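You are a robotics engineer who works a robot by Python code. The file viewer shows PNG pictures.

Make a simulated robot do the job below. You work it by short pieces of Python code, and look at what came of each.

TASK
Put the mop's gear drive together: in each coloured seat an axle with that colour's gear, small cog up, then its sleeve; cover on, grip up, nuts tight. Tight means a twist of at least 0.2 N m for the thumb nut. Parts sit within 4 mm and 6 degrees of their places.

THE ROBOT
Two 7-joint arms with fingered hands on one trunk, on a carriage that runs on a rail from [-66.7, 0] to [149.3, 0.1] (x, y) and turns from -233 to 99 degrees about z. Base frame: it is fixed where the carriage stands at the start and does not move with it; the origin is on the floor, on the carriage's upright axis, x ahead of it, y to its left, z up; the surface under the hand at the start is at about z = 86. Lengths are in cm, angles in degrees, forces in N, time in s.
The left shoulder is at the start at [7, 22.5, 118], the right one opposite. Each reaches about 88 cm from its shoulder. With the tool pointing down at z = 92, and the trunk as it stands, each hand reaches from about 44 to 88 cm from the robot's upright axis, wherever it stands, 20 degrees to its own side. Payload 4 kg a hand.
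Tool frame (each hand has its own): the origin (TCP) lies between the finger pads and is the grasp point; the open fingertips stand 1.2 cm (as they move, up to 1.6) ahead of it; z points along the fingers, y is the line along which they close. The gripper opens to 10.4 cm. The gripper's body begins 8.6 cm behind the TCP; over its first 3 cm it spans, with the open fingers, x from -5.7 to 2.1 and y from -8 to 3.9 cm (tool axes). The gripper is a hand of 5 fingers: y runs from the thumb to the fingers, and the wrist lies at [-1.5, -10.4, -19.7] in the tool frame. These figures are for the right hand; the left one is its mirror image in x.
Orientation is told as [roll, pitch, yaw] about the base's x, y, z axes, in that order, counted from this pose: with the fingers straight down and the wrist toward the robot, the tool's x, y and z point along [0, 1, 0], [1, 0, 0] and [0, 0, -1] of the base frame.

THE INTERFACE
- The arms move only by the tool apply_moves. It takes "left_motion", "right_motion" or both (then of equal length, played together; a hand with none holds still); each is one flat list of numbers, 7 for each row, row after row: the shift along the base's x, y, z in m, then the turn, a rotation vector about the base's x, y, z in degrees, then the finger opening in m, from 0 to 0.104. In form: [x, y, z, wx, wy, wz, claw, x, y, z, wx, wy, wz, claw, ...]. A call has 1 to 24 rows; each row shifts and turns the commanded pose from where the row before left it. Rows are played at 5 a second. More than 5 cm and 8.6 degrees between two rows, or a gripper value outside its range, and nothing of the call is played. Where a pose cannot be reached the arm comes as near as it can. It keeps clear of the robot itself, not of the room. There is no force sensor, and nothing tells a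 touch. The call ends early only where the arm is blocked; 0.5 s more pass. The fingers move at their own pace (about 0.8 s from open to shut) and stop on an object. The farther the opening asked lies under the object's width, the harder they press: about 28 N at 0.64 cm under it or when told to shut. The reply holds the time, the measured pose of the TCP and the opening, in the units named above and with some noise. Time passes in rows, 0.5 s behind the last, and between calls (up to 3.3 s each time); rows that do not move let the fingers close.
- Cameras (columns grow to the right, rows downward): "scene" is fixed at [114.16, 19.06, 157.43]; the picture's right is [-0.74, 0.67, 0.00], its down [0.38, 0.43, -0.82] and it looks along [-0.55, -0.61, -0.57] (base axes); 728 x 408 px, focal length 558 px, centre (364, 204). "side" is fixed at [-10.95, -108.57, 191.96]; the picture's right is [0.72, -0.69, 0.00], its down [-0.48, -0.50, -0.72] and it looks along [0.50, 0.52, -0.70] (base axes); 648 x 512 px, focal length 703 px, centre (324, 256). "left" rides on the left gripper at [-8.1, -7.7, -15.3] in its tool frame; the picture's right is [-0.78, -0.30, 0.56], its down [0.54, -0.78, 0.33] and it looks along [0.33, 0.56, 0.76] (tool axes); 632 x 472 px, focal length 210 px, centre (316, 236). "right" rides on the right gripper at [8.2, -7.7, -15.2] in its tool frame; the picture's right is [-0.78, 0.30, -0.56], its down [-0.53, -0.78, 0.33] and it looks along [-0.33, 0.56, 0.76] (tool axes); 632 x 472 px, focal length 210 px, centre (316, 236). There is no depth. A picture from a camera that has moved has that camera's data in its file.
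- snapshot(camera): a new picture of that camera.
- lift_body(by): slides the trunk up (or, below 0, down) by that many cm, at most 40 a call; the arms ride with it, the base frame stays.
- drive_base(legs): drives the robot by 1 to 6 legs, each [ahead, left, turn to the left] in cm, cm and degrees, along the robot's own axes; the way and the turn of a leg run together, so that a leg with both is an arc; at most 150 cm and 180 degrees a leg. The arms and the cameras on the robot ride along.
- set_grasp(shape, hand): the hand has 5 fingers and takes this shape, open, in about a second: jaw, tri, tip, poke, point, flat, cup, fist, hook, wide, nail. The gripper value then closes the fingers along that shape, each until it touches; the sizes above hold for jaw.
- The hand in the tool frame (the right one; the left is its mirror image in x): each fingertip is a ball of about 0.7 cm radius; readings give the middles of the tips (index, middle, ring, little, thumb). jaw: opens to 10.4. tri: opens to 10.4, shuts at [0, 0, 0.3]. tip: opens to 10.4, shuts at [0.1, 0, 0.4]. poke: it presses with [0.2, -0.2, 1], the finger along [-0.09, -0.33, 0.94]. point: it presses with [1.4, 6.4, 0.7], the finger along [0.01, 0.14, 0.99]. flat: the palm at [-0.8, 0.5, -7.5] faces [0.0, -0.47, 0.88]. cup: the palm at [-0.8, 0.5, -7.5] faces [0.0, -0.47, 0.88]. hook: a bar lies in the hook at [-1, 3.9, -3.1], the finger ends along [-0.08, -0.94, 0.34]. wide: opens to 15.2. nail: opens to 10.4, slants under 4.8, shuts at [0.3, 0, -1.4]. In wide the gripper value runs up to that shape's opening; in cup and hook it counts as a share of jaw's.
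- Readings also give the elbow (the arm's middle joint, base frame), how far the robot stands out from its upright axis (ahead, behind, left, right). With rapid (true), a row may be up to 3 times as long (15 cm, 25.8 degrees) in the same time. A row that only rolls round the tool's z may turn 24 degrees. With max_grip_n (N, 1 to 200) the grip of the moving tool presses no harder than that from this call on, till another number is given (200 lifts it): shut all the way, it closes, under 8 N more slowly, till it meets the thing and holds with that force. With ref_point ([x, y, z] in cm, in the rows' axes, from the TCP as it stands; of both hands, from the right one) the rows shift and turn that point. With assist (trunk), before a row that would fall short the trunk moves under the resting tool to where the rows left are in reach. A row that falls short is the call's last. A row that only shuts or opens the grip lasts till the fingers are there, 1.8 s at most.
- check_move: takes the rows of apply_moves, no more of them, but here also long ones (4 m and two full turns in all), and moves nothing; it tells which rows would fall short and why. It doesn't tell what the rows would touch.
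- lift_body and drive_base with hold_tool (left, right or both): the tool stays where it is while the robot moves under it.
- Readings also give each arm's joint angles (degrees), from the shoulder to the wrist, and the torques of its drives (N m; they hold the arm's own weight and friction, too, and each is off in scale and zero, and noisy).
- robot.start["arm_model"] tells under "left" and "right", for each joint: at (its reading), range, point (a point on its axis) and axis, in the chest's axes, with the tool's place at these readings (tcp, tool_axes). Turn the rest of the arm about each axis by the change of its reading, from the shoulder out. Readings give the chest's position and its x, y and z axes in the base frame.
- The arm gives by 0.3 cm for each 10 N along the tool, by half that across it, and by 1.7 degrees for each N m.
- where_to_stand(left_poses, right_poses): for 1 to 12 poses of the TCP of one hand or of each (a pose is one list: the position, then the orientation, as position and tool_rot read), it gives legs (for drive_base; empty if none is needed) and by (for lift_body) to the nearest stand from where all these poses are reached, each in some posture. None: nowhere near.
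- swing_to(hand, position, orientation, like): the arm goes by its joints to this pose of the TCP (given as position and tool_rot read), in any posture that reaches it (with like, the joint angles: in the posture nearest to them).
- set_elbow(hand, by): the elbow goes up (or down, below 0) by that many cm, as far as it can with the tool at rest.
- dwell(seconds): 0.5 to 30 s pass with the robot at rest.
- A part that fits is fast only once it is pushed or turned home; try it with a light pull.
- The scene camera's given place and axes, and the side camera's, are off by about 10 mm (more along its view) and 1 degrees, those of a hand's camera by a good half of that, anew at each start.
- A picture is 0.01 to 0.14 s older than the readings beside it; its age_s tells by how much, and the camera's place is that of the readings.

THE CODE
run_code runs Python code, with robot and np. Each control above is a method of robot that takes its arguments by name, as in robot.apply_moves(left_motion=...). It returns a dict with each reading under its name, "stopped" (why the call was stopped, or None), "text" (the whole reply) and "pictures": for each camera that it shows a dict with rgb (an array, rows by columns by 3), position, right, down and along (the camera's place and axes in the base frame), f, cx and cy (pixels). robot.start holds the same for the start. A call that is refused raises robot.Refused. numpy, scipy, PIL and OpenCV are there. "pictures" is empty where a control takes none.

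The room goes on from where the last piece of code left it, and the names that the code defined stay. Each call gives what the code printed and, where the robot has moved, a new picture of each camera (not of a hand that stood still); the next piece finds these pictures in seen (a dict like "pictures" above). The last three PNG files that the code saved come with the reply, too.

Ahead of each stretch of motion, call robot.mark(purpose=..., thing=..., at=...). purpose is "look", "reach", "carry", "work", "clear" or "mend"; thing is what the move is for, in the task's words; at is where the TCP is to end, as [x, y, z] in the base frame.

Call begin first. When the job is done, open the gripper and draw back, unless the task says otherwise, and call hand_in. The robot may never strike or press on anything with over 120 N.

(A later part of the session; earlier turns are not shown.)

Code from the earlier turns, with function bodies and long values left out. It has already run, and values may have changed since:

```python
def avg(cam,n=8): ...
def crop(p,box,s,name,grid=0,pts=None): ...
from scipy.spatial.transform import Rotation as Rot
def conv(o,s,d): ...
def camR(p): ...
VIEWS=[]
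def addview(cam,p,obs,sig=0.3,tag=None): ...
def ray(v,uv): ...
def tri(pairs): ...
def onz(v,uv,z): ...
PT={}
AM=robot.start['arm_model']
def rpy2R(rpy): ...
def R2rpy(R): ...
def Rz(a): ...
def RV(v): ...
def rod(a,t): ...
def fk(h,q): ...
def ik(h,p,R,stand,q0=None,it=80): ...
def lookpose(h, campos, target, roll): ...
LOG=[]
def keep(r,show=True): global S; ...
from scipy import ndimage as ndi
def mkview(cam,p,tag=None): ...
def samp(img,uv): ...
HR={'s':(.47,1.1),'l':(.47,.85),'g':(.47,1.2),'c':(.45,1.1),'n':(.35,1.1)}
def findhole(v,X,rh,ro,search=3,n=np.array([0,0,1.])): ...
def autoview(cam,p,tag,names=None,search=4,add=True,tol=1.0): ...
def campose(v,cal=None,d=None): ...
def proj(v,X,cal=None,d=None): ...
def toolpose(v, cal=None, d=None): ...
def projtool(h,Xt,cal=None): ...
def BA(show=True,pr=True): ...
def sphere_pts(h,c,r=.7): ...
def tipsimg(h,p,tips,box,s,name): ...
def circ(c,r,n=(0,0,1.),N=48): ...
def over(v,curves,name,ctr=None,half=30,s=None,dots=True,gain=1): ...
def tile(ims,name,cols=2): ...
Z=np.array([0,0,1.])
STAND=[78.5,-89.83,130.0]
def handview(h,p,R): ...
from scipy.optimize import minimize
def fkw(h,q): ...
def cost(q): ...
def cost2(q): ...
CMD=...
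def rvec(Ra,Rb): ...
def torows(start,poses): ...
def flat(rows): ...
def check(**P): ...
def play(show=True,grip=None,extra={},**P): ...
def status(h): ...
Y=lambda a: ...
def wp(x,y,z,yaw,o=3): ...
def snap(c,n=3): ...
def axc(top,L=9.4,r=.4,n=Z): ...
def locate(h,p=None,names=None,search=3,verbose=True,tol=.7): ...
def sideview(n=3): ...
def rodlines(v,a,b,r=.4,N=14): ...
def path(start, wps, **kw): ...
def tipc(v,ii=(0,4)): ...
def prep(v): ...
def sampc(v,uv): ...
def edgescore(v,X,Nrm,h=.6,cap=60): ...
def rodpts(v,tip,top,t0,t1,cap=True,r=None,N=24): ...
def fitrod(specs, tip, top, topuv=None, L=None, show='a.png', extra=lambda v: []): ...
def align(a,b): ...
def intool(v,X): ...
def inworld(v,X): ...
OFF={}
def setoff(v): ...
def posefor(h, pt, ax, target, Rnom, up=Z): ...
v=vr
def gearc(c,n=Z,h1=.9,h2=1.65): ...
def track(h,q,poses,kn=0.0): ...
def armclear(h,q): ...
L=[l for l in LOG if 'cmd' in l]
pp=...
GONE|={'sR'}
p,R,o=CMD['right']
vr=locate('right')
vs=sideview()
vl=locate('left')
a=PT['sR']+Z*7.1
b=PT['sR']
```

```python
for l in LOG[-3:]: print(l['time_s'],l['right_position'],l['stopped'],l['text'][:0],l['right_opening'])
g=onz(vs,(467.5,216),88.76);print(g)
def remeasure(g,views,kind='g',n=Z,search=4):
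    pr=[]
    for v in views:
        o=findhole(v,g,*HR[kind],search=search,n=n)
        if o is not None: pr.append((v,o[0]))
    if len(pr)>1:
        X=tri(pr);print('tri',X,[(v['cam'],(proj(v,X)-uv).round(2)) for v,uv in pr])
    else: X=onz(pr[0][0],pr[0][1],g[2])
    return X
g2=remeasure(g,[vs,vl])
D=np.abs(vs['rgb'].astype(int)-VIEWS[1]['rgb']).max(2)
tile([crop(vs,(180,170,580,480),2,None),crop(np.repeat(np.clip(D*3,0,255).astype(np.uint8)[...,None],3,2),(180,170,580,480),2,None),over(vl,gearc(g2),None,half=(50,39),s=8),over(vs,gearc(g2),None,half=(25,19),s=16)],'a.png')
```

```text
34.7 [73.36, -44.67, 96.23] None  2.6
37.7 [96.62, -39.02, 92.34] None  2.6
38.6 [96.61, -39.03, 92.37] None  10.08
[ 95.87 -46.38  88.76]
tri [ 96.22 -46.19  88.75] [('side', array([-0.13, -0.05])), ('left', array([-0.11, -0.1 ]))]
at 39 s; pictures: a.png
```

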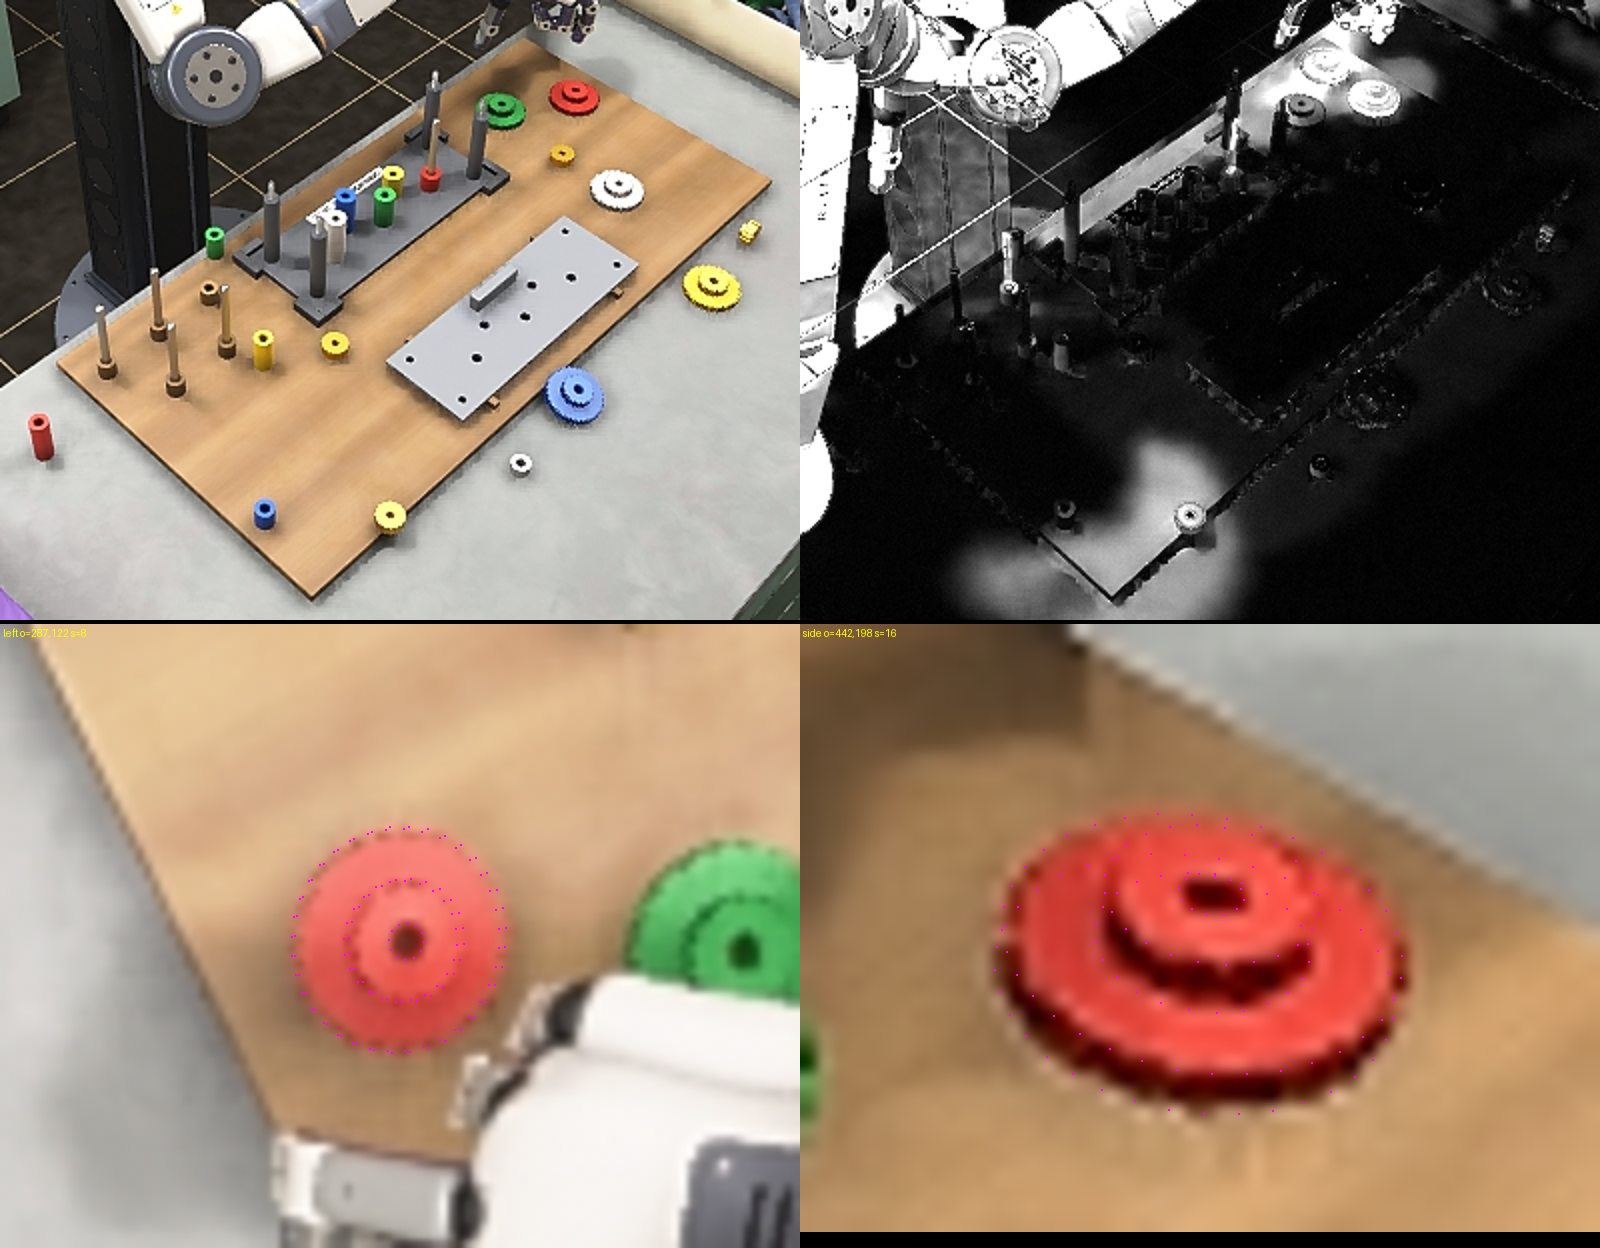

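```python
for v in VIEWS:
    if 'gR' in v['obs']: v['obs']['gR0']=v['obs'].pop('gR')
PT['gR0']=PT['gR'].copy();PT['gR']=g2
robot.mark(purpose='reach',thing='red gear',at=[96.2,-46.2,88.9])
OFF['right']=(np.array([.04,-.04,-.03]),np.eye(3))
pg,Rg=posefor('right',np.array([0,.05,0]),None,PT['gR']+Z*1.6,Y(-32))
play(right=path(CMD['right'],[(pg+[0,0,1.8],Rg,4.4),(pg,None,None)],vmax=2.5,acc=1.0,rnd=1.5))
vr=locate('right');vl=locate('left');vs=sideview()
print('gear in tool',intool(vr,PT['gR']))
tile([over(vr,gearc(PT['gR'])+tipc(vr,(0,1,4)),None,ctr=PT['gR']+Z*.7,half=50,s=8,gain=1.3),over(vs,gearc(PT['gR']),None,half=25,s=16)],'a.png')
```

```text
t 40.2 right pos [ 96.08 -46.29  90.36] err [-0.05 -0.17 -0.02] rot [0.2, 0.1, -32.0] rerr [ 0.22 -0.02 -0.  ] open 4.45 
  tips [[0.93, 2.89, 0.45], [-0.91, 2.94, 0.41], [-2.5, -0.77, -5.59], [-3.6, -0.71, -6.21], [0.01, -2.95, 0.29]] 
  q [42.7, 1.7, -68.6, 87.3, 32.2, -65.2, 14.4] tau [16.16, -6.0, 4.21, 5.5, 0.18, 0.65, 0.15]
right kept ['cB', 'gG', 'gR', 'n1'] rms 0.37 d [-0.02 -0.21 -0.07 -0.06 -0.01  0.09]
  tool [ 96.23 -46.24  90.3 ] [  0.11   0.14 -32.11] off [ 0.1  -0.12 -0.07] [ 0.17  0.06 -0.11]
left kept ['cA', 'cB', 'cR', 'cY', 'gW', 'lG', 'n1', 'n2', 'sB', 'sG', 'sW'] rms 0.12 d [-0.04 -0.14 -0.06 -0.07 -0.02 -0.02]
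  tool [106.4  -39.97 117.64] [-20.01  53.08 -94.4 ] off [-0.05  0.09  0.07] [-0.17 -0.14 -0.21]
gear in tool [ 0.03 -0.04  1.56]
at 40 s; pictures: scene, right, side, a.png
```

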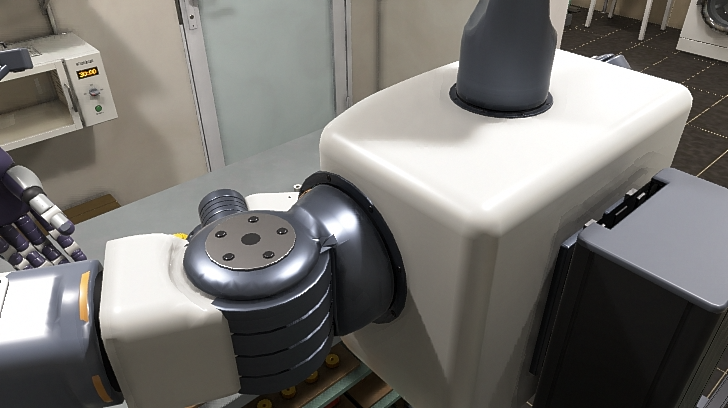

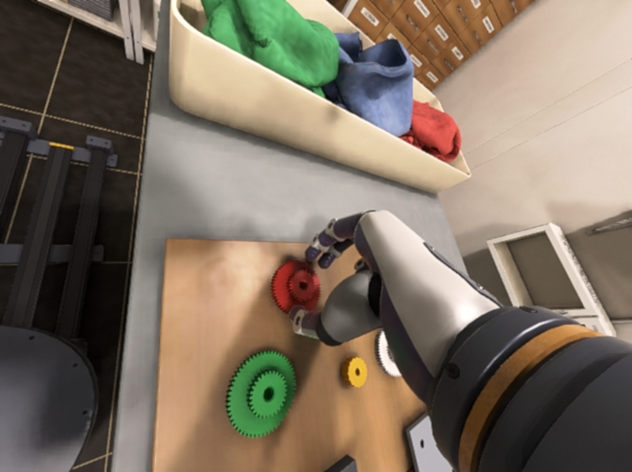

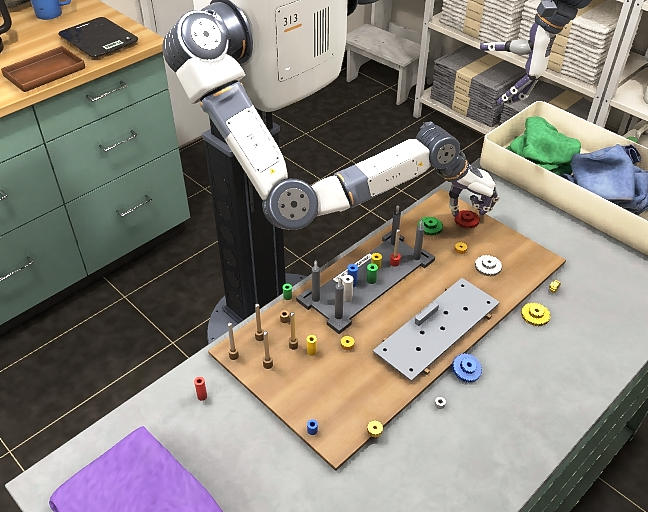

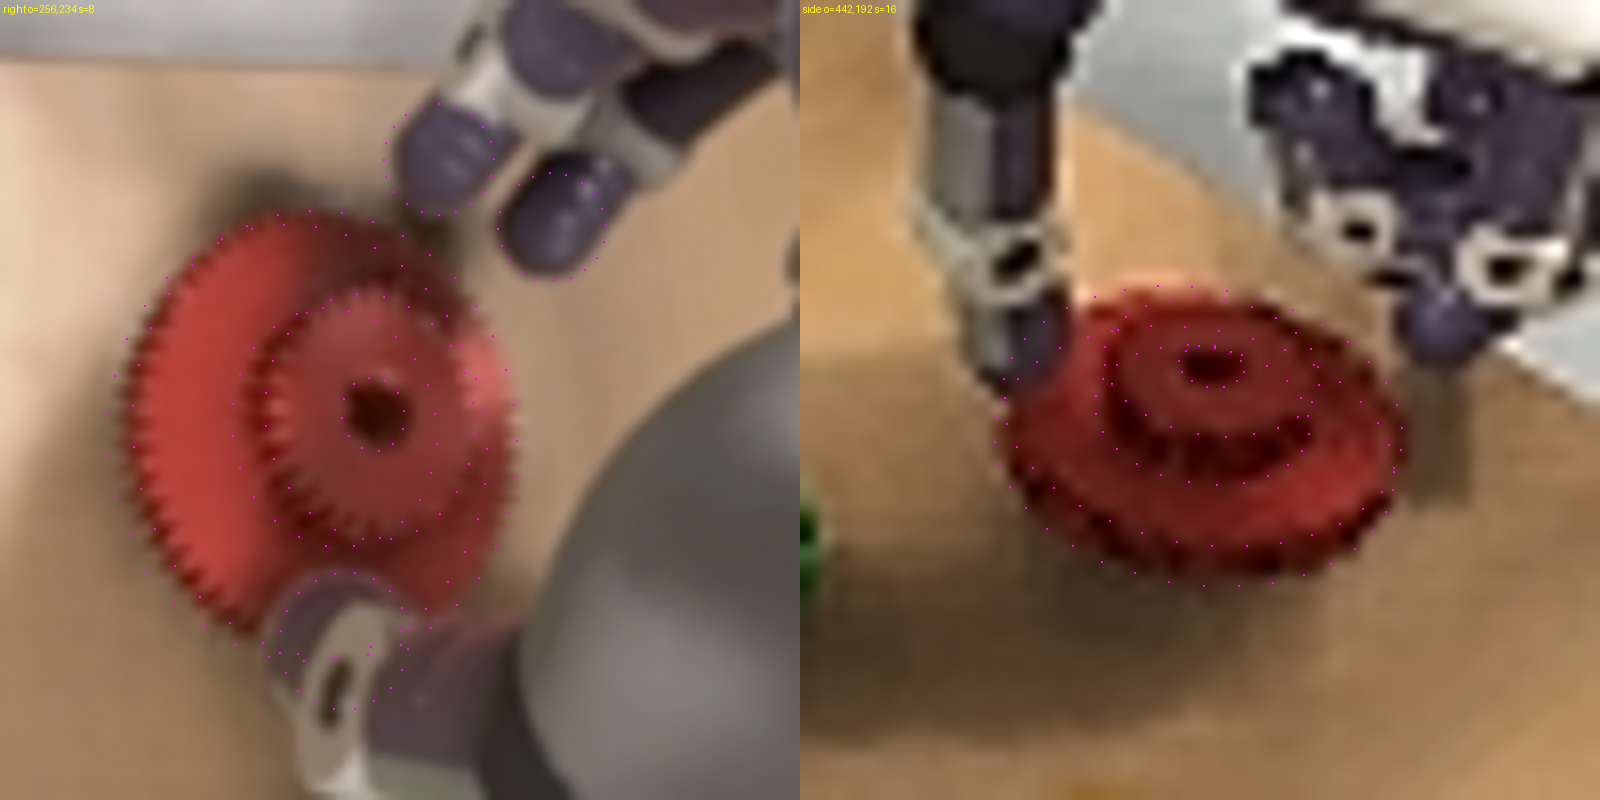

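```python
p,R,o=CMD['right']
play(right=path(CMD['right'],[(p+R@np.array([0,-.05,1.3]),None,3.9)],vmax=.6,acc=.5))
p,R,o=CMD['right']
play(right=[(p,R,0)],grip=12)
vr=locate('right');vs=sideview();print('gear in tool',intool(vr,PT['gR']))
tile([over(vr,gearc(PT['gR'])+tipc(vr,(0,1,4)),None,ctr=PT['gR']+Z*.7,half=50,s=8,gain=1.5),over(vs,gearc(PT['gR']),None,half=25,s=16,gain=1.3)],'a.png')
```

```text
t 41.5 right pos [ 96.18 -46.2   89.13] err [ 0.09 -0.11  0.05] rot [0.3, -0.2, -31.9] rerr [ 0.15 -0.33  0.1 ] open 4.0 
  tips [[0.9, 2.72, 0.36], [-0.85, 2.7, 0.28], [-2.5, -0.77, -5.59], [-3.62, -0.81, -6.13], [-0.01, -2.68, 0.32]] 
  q [41.8, 1.8, -69.1, 86.3, 31.4, -63.4, 14.0] tau [13.79, -5.11, 3.29, 4.29, 0.3, 0.22, 0.13]
t 42.5 right pos [ 96.3  -46.2   89.09] err [ 0.21 -0.11  0.01] rot [0.3, -0.2, -31.9] rerr [ 0.15 -0.33  0.1 ] open 3.34 
  tips [[0.95, 2.53, 0.26], [-0.75, 1.79, 0.28], [-2.5, -0.77, -5.59], [-3.62, -0.81, -6.13], [0.05, -2.48, 0.28]] 
  q [41.8, 1.7, -69.0, 86.1, 31.5, -63.3, 14.0] tau [13.64, -5.35, 2.85, 4.03, 0.27, 0.17, 0.08]
right kept ['cB', 'gG', 'gR', 'n1'] rms 0.33 d [ 0.13 -0.21  0.05 -0.02 -0.03  0.22]
  tool [ 96.36 -46.22  89.16] [  0.12  -0.2  -32.22] off [ 0.26 -0.13  0.09] [-0.   -0.23 -0.22]
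gear in tool [-0.05 -0.14  0.42]
at 42 s; pictures: scene, right, side, a.png
```

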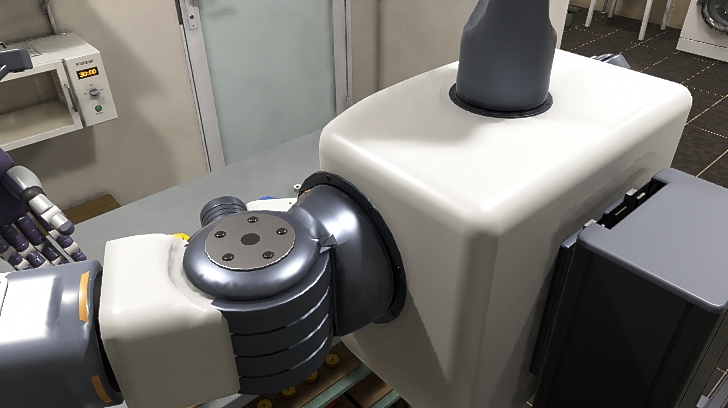

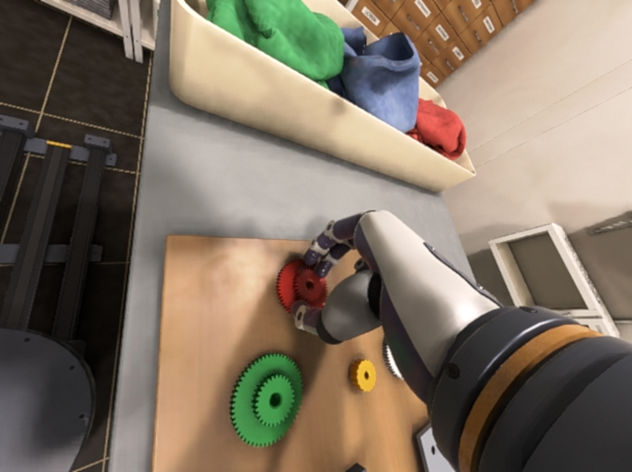

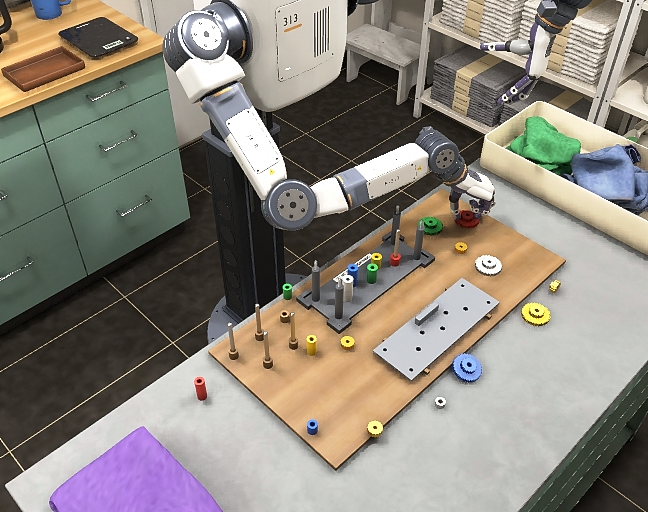

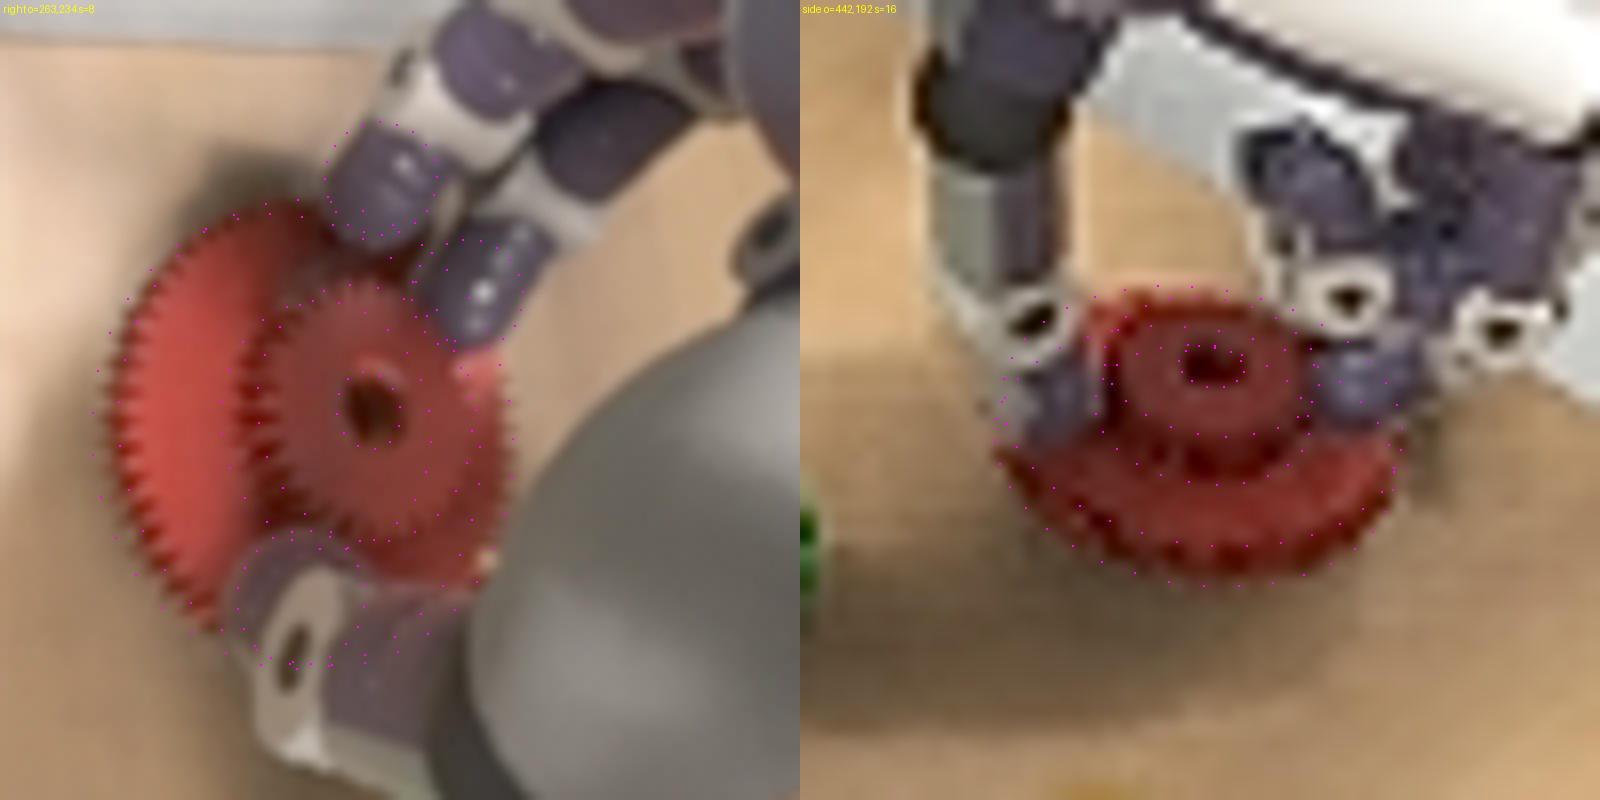

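```python
p,R,o=CMD['right']
play(right=[(p+[0,0,.08],R,0),(p+[0,0,.16],R,0),(p+[0,0,.16],R,0)])
vr=locate('right');vs=sideview();print('gear in tool',intool(vr,PT['gR']))
tile([over(vr,gearc(PT['gR'])+tipc(vr,(0,1,4)),None,ctr=PT['gR']+Z*.7,half=50,s=8,gain=1.5),over(vs,gearc(PT['gR']),None,half=25,s=16,gain=1.3)],'a.png')
```

```text
t 43.6 right pos [ 96.25 -46.15  89.13] err [ 0.16 -0.06 -0.11] rot [0.3, 0.1, -31.9] rerr [ 0.31 -0.07  0.1 ] open 2.46 
  tips [[0.77, 1.91, 0.29], [-0.94, 1.58, 0.36], [-2.5, -0.66, -6.51], [-3.62, -0.6, -6.97], [0.11, -1.9, 0.16]] 
  q [41.9, 1.7, -69.0, 86.2, 31.6, -63.6, 14.0] tau [15.14, -6.5, 3.68, 4.8, 0.23, 0.29, 0.07]
right kept ['cB', 'gG', 'gR'] rms 0.37 d [ 0.07 -0.07  0.1  -0.03  0.27  1.05]
  tool [ 96.18 -46.34  89.12] [  0.43  -0.39 -32.87] off [ 0.09 -0.25 -0.11] [ 0.16 -0.56 -0.86]
gear in tool [ 0.15 -0.05  0.38]
at 44 s; pictures: scene, right, side, a.png
```

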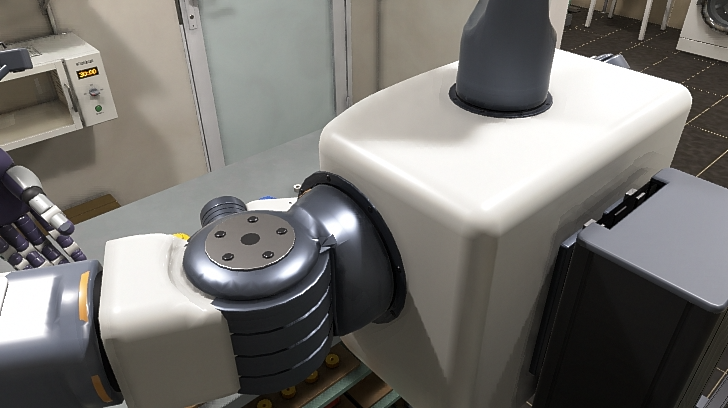

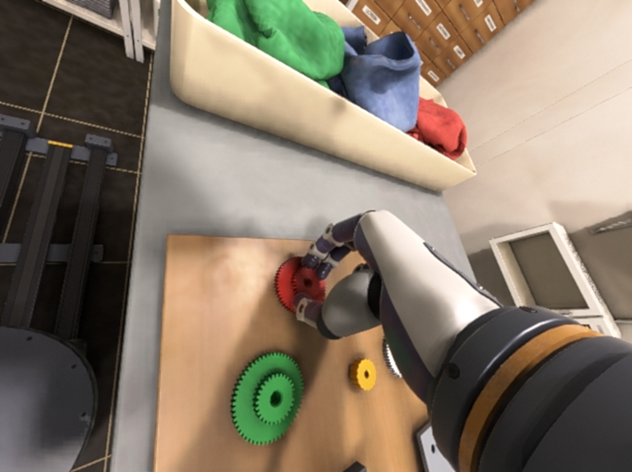

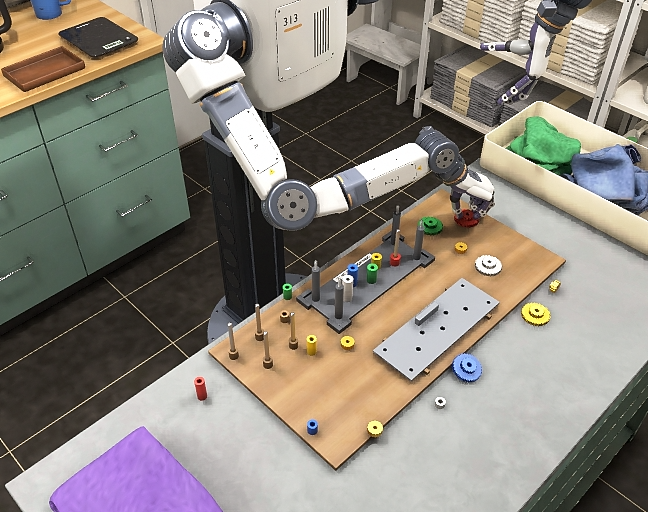

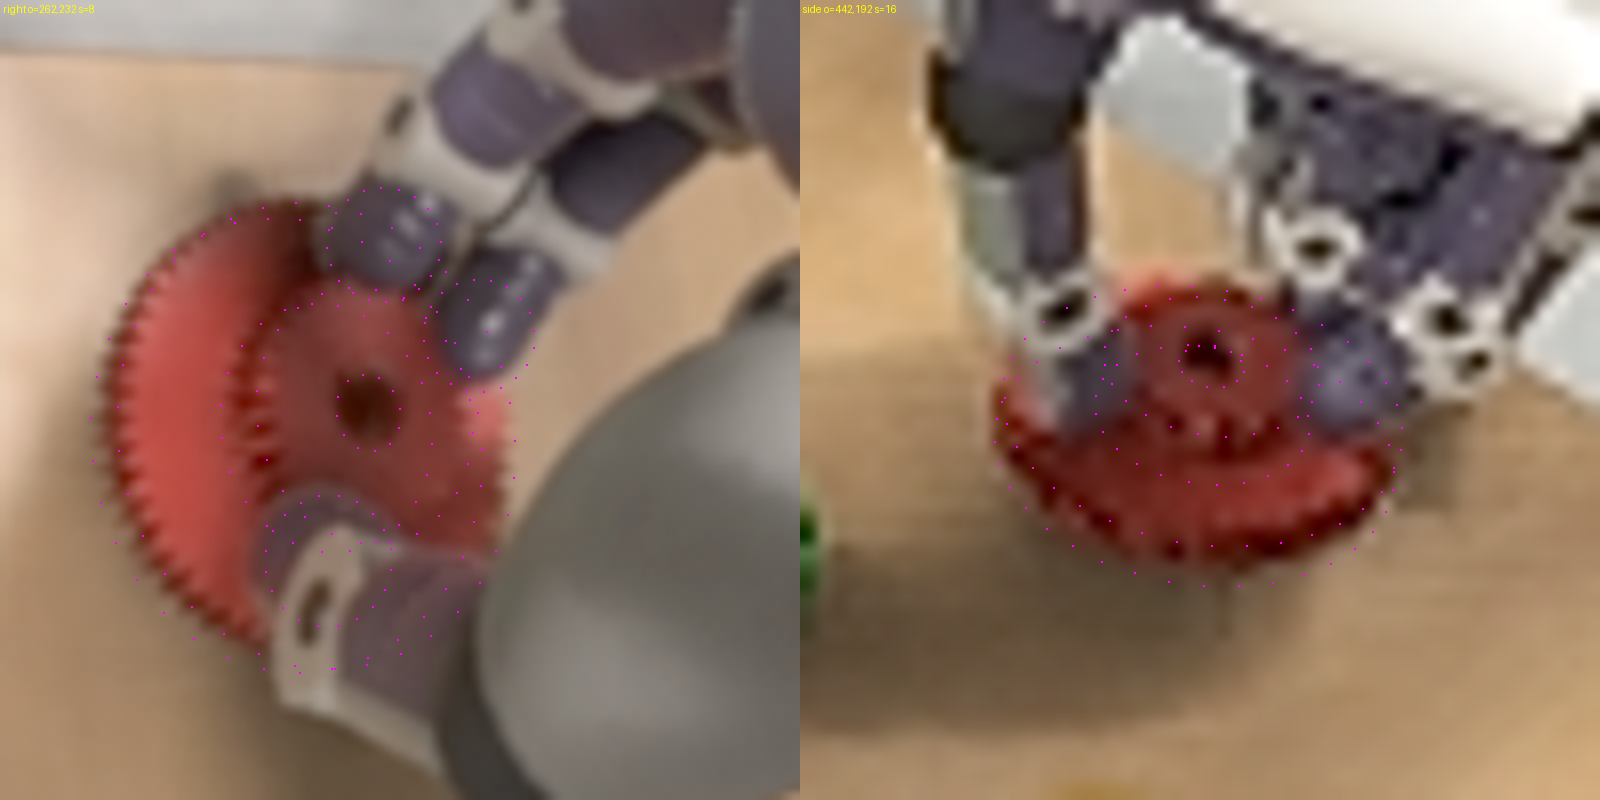

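```python
GONE|={'gR'}
robot.mark(purpose='carry',thing='red gear',at=[73.5,-44.4,99.5])
p,R,o=CMD['right']
play(right=path(CMD['right'],[(p+[0,0,2.5],None,0)],vmax=.8,acc=.5))
vr=locate('right',names=['gG','n1','gW','cB','cA']);vs=sideview();vl=locate('left')
g=PT['gR']+Z*2.65
tile([over(vr,gearc(g)+tipc(vr,(0,1,4)),None,ctr=g+Z*.3,half=50,s=8,gain=1.5),over(vs,gearc(g),None,half=25,s=16,gain=1.3),over(vl,gearc(g),None,half=25,s=16,gain=1.3)],'a.png')
```

```text
t 45.0 right pos [ 96.1  -46.13  91.55] err [ 0.01 -0.04 -0.19] rot [0.2, 0.1, -31.9] rerr [ 0.22 -0.02  0.1 ] open 2.36 
  tips [[0.86, 1.84, 0.26], [-0.93, 1.45, 0.39], [-2.46, -0.32, -6.59], [-3.71, -0.53, -7.18], [-0.01, -1.85, 0.3]] 
  q [43.4, 1.6, -67.9, 88.9, 32.6, -67.1, 14.8] tau [16.2, -6.39, 4.64, 5.19, 0.19, 0.55, 0.1]
right kept ['gG', 'n1', 'cB'] rms 0.10 d [ 0.05 -0.09 -0.02 -0.05  0.1   0.12]
  tool [ 96.21 -46.2   91.59] [  0.04   0.08 -32.08] off [ 0.12 -0.1  -0.15] [ 0.08  0.04 -0.08]
left kept ['cA', 'cB', 'cR', 'cY', 'gW', 'lG', 'n1', 'n2', 'sB', 'sG', 'sW'] rms 0.12 d [-0.04 -0.15 -0.07 -0.09 -0.02 -0.02]
  tool [106.41 -40.   117.66] [-20.02  53.11 -94.41] off [-0.03  0.06  0.08] [-0.15 -0.14 -0.22]
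at 45 s; pictures: scene, right, side, a.png
```

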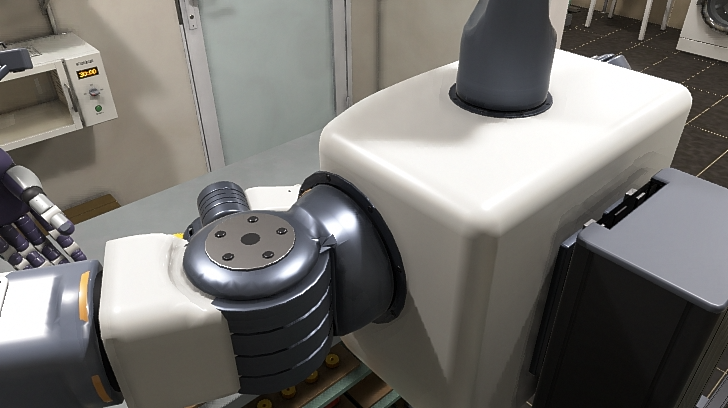

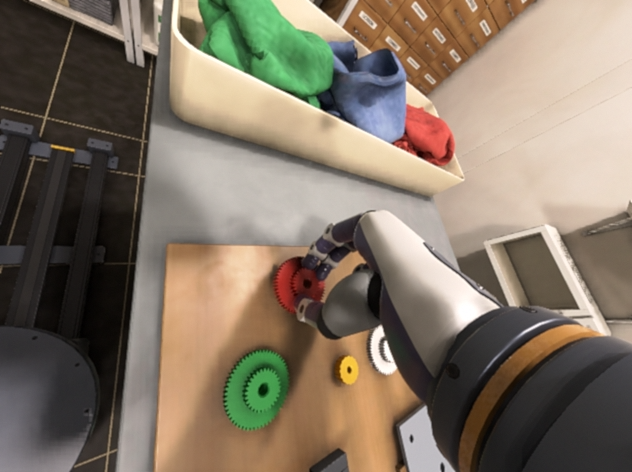

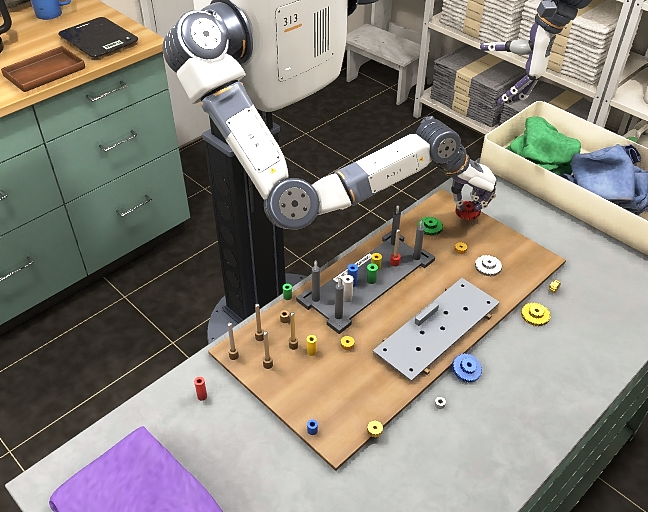

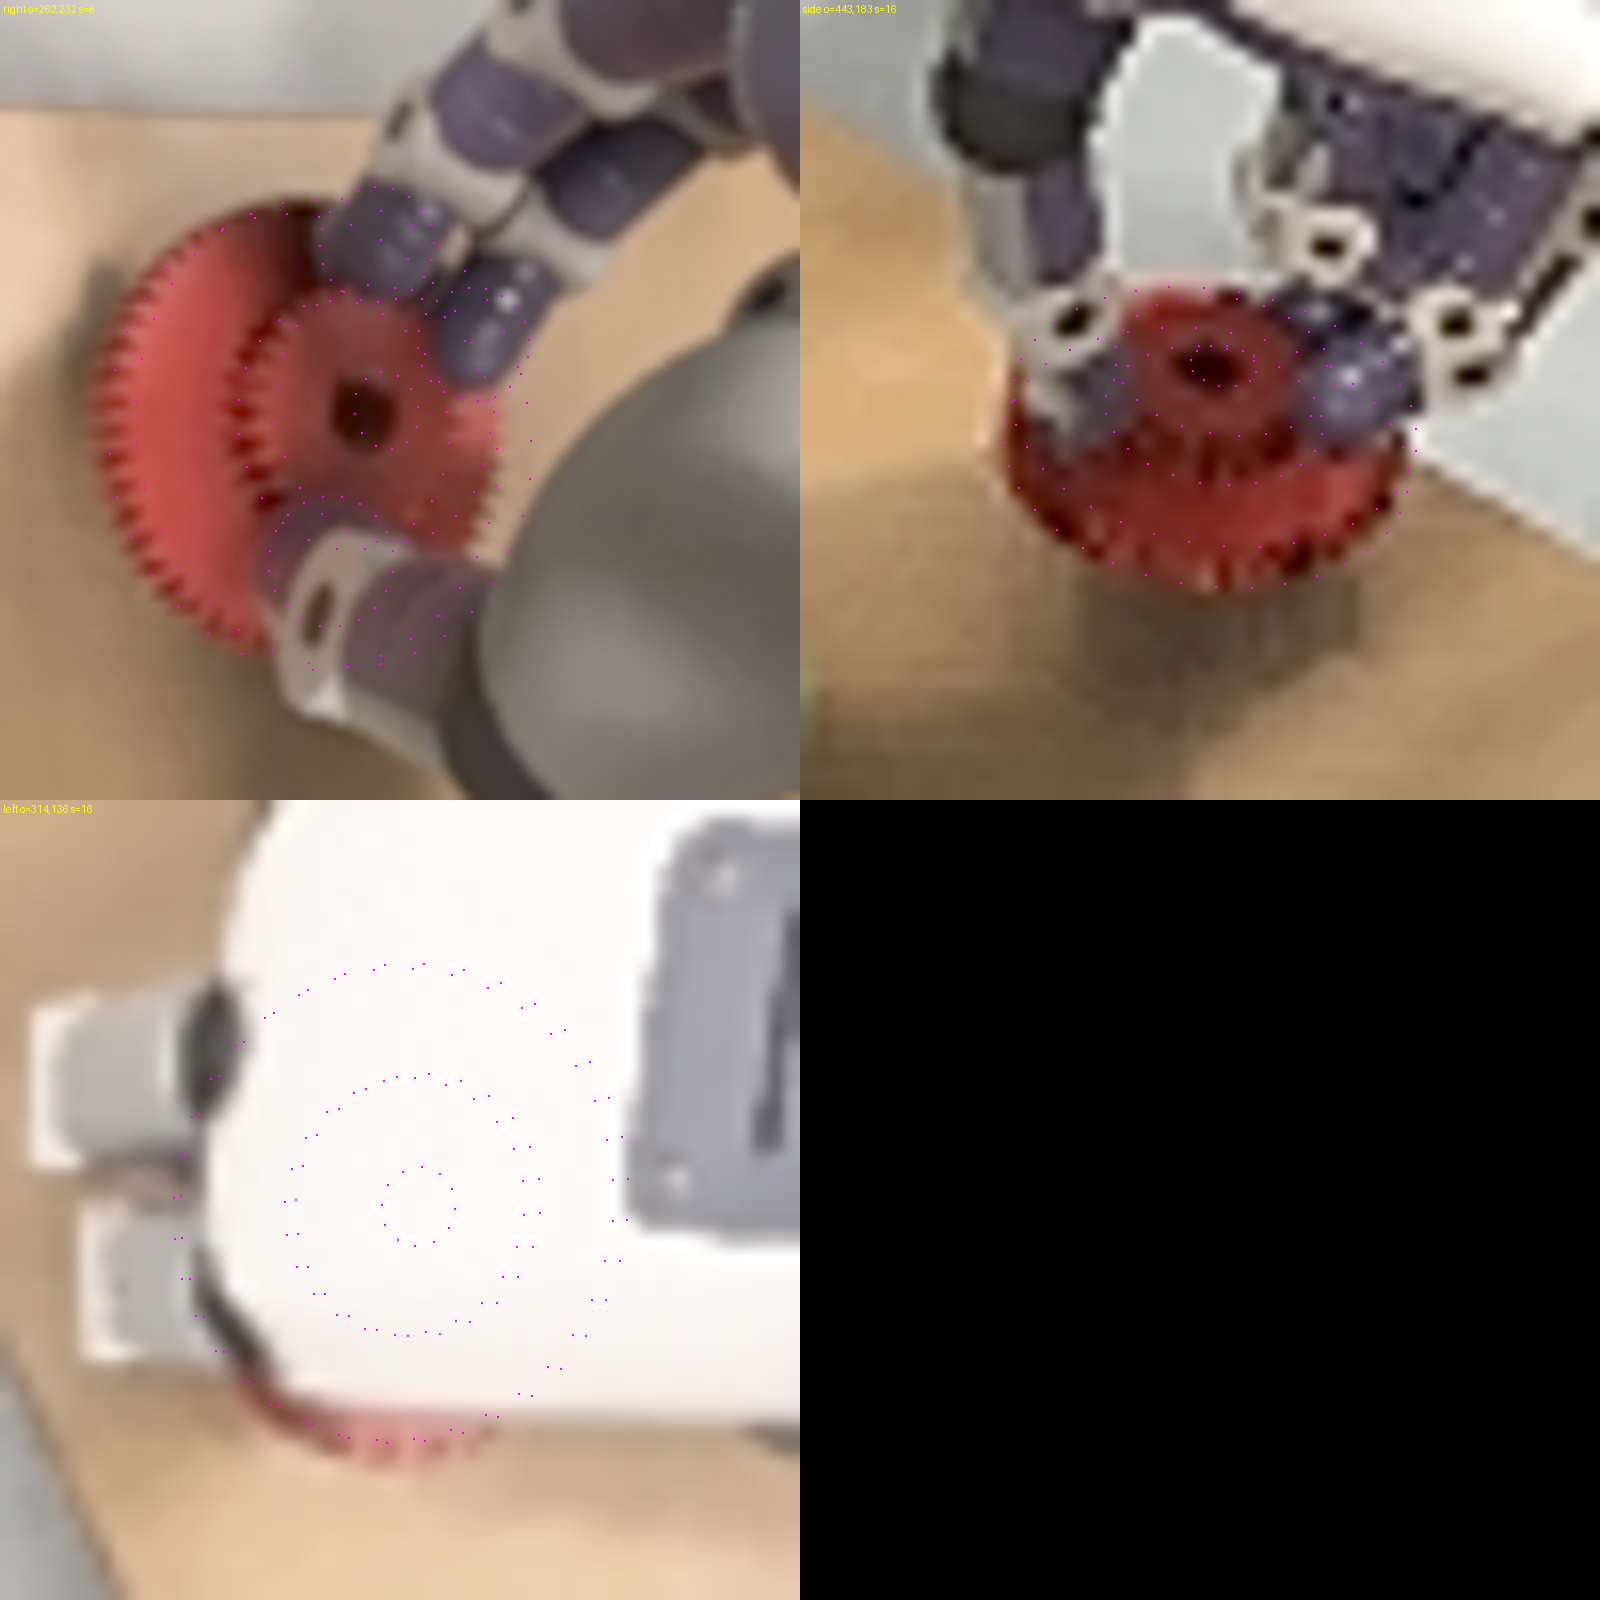

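```python
def basis(n):
    n=n/np.linalg.norm(n);e1=np.cross([0,1,0] if abs(n[1])<.9 else [1,0,0],n);e1/=np.linalg.norm(e1);return e1,np.cross(n,e1),n
def handcaps(hv):
    # rough capsules of thumb and fingers (world), from the tip readings
    h=hv['cam'];T=np.array(S[h+'_fingertips']);sx=1 if h=='right' else -1;C=[]
    act=[0,1] if S[h+'_shape'] in('tri',) else ([0] if S[h+'_shape'] in('tip','nail') else [0,1,2,3])
    for i in act:
        t=T[i];m=np.array([t[0]*.6+sx*(.5,-.4,-1.2,-2)[i],t[1]*.6+2.6,-3.3]);C+=[(t,m,.95),(m,np.array([sx*(1.4,-.8,-3,-5)[i],2.3,-8]),1.2)]
    t=T[4];m=np.array([t[0],t[1]*.85-1.3,-3]);C+=[(t,m,1.1),(m,np.array([0,t[1]*.5-2.6,-6.5]),1.4),(np.array([0,t[1]*.5-2.6,-6.5]),np.array([0,-4,-9]),1.8)]
    for i in range(4):
        if i not in act: C+=[(T[i],np.array([T[i][0]-sx*.3,1.5,-2.6]),1.1),(np.array([T[i][0]-sx*.3,1.5,-2.6]),np.array([sx*(1.4,-.8,-3,-4.8)[i],2,-8]),1.2)]
    C+=[(np.array([sx*x,2,-8.5]),np.array([sx*x*.7,-5,-13]),1.8) for x in(1,-1.5,-4)]
    return [(inworld(hv,a),inworld(hv,b),r) for a,b,r in C]
def visible(v,X,caps):
    t=campose(v)[1];ok=np.ones(len(X),bool);d=X-t;L=np.linalg.norm(d,axis=1);d=d/L[:,None]
    for a,b,r in caps:
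        for s in np.linspace(0,1,8):
            c=a+(b-a)*s-t;al=d@c;ok&=~((np.sqrt(np.maximum(c@c-al**2,0))<r)&(al<L+.7))
    return ok
def cylsil(v,c,n,r,z0,z1,N=60):
    # outline of a cylinder between heights z0>z1 along n from c
    e1,e2,n=basis(n);t=campose(v)[1];a=np.linspace(0,2*np.pi,N,endpoint=False);U=np.outer(np.cos(a),e1)+np.outer(np.sin(a),e2)
    near=np.sum(U*(t-(c+r*U)),1)>0
    return c+r*U+np.outer(np.where(near,z1,z0),n),U,near
GR=dict(rw=2.72,z0=-.88,z1=-1.5,rc=1.42)
def gearpts(v,c,n):
    X,U,near=cylsil(v,c,n,GR['rw'],GR['z0'],GR['z1']);return X,U
def feat(v,mode):
    k='f_'+mode
    if k not in v:
        x=v['rgb'].astype(np.float32)+6
        if mode=='chroma': x=x/x.sum(2,keepdims=True)*400
        v[k]=dict(v,im=[ndi.spline_filter(ndi.gaussian_filter(x[...,j],.5),order=3) for j in range(3)])
    return v[k]
def fitgear(views,c,n,caps=[],mode='chroma',show='a.png',holes=True,prior=6,extra=lambda v:[],hw=None):
    H=[]
    for v in views:
        if holes and visible(v,c[None],[(a,b,r*.8) for a,b,r in caps])[0]:
            o=findhole(v,c,*HR['g'],search=3,n=n/np.linalg.norm(n))
            if o is not None: H.append((v,o[0]))
    if len(H)>1: c=tri(H)
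    elif len(H)==1: c=onz(H[0][0],H[0][1],c[2])
    e1,e2,n=basis(n);M=[visible(v,gearpts(v,c,n)[0],caps) for v in views]
    def un(x): m=n+e1*x[3]/3+e2*x[4]/3;return c+x[:3],m/np.linalg.norm(m)
    def cost(x):
        cc,nn=un(x);s=0
        for v,m in zip(views,M):
            if m.sum()==0: continue
            X,U=gearpts(v,cc,nn);s-=edgescore(feat(v,mode),X[m],U[m],h=.8,cap=80).sum()/60
        for v,uv in H: s+=np.sum((proj(v,cc)-uv)**2)*(hw or 6)
        return s+.5*(x[3]**2+x[4]**2)/(np.radians(prior)*3)**2+.5*np.sum(x[:3]**2)/.3**2
    x0=np.zeros(5)
    for sc_ in(.1,.04):
        s=minimize(cost,x0,method='Nelder-Mead',options=dict(initial_simplex=np.vstack([x0,x0+np.eye(5)*sc_]),xatol=.003,fatol=.005,maxfev=500));x0=s.x
    cc,nn=un(s.x);print('gear',cc,'lean',np.degrees(nn[:2]),'holes',[(v['cam'],(proj(v,cc)-uv).round(2)) for v,uv in H],'n',[int(m.sum()) for m in M],'score %.1f'%s.fun)
    if show: tile([over(v,[gearpts(v,cc,nn)[0][m] if m.any() else cc[None],circ(cc,.45,nn,12),circ(cc,1.45,nn,24)]+extra(v),None,ctr=cc-nn*.8,half={'right':44,'left':36,'side':22,'scene':22}[v['cam']],gain=1.3) for v,m in zip(views,M)],show)
    return cc,nn
caps=handcaps(vr)
fitgear([vr],PT['gG'],Z,caps,show=None);fitgear([vr,vs],PT['gG'],Z,caps,show=None)
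gc,gn=fitgear([vr,vs,vl],PT['gR']+[0,.2,2.65],Z,caps)
GCt,GNt=intool(vr,gc),vr['tR'].T@gn;print(GCt,np.degrees(GNt[:2]))
```

```text
gear [ 88.44 -41.87  88.85] lean [-0.89  1.3 ] holes [('right', array([0.13, 0.04]))] n [60] score -38.3
gear [ 88.42 -41.89  88.78] lean [-0.02  1.35] holes [('right', array([ 0.06, -0.05])), ('side', array([ 0.09, -0.1 ]))] n [60, 60] score -85.0
gear [ 96.18 -45.96  91.16] lean [-6.62  0.56] holes [('right', array([-0.01, -0.24])), ('side', array([-0.05,  0.25]))] n [32, 35, 0] score -52.8
[ 0.18 -0.15  0.42] [-3.   -5.98]
at 45 s; pictures: a.png
```

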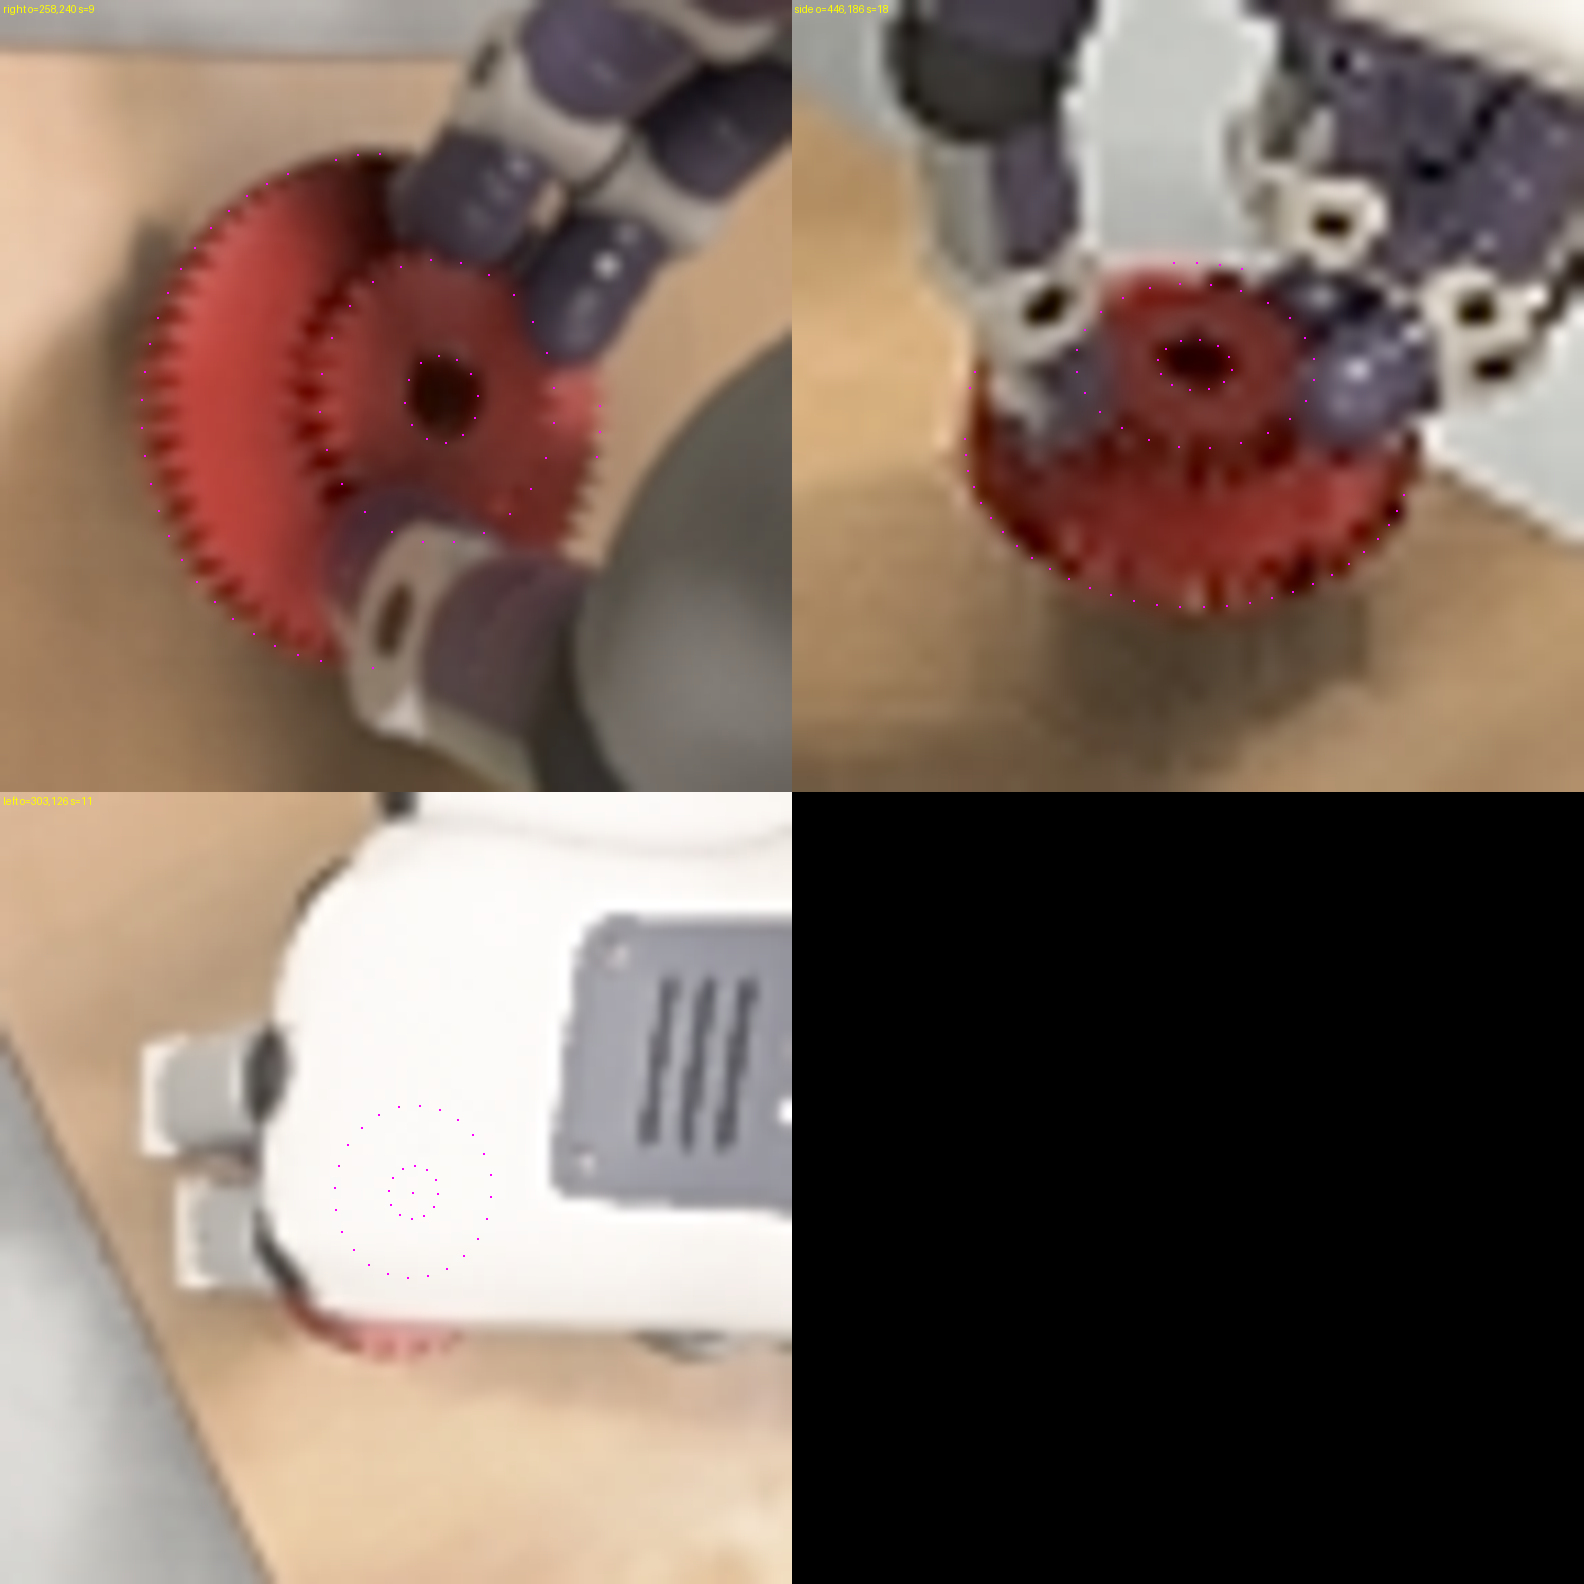

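```python
def fitaxle(views,seat,top,show='b.png'):
    # standing axle: foot fixed in the seat, top free
    def c(x):
        a=top+x;s=0
        for v in views:
            X,Nn=rodpts(v,a,seat,.5,min(5,np.linalg.norm(a-seat)-1),True);e=edgescore(v,X,Nn);s-=e[:48].mean()+.4*e[48:].mean()
        return s+np.sum(x**2)/.2**2
    s=minimize(c,np.zeros(3),method='Nelder-Mead',options=dict(initial_simplex=np.vstack([np.zeros(3),np.eye(3)*.08]),xatol=.004,fatol=.01));a=top+s.x
    print('axle top',a,'from seat',a-seat)
    if show: tile([over(v,[rodpts(v,a,seat,.5,3,True,N=8)[0]],None,ctr=a-Z*2,half={'right':33,'left':26,'side':20,'scene':20}[v['cam']],gain=1.2) for v in views],show)
    return a
AT={}
AT['R']=fitaxle([vs,vl],PT['sR'],PT['sR']+Z*7.25)
```

```text
axle top [ 73.46 -44.44  97.36] from seat [-0.03 -0.02  7.49]
at 45 s; pictures: b.png
```

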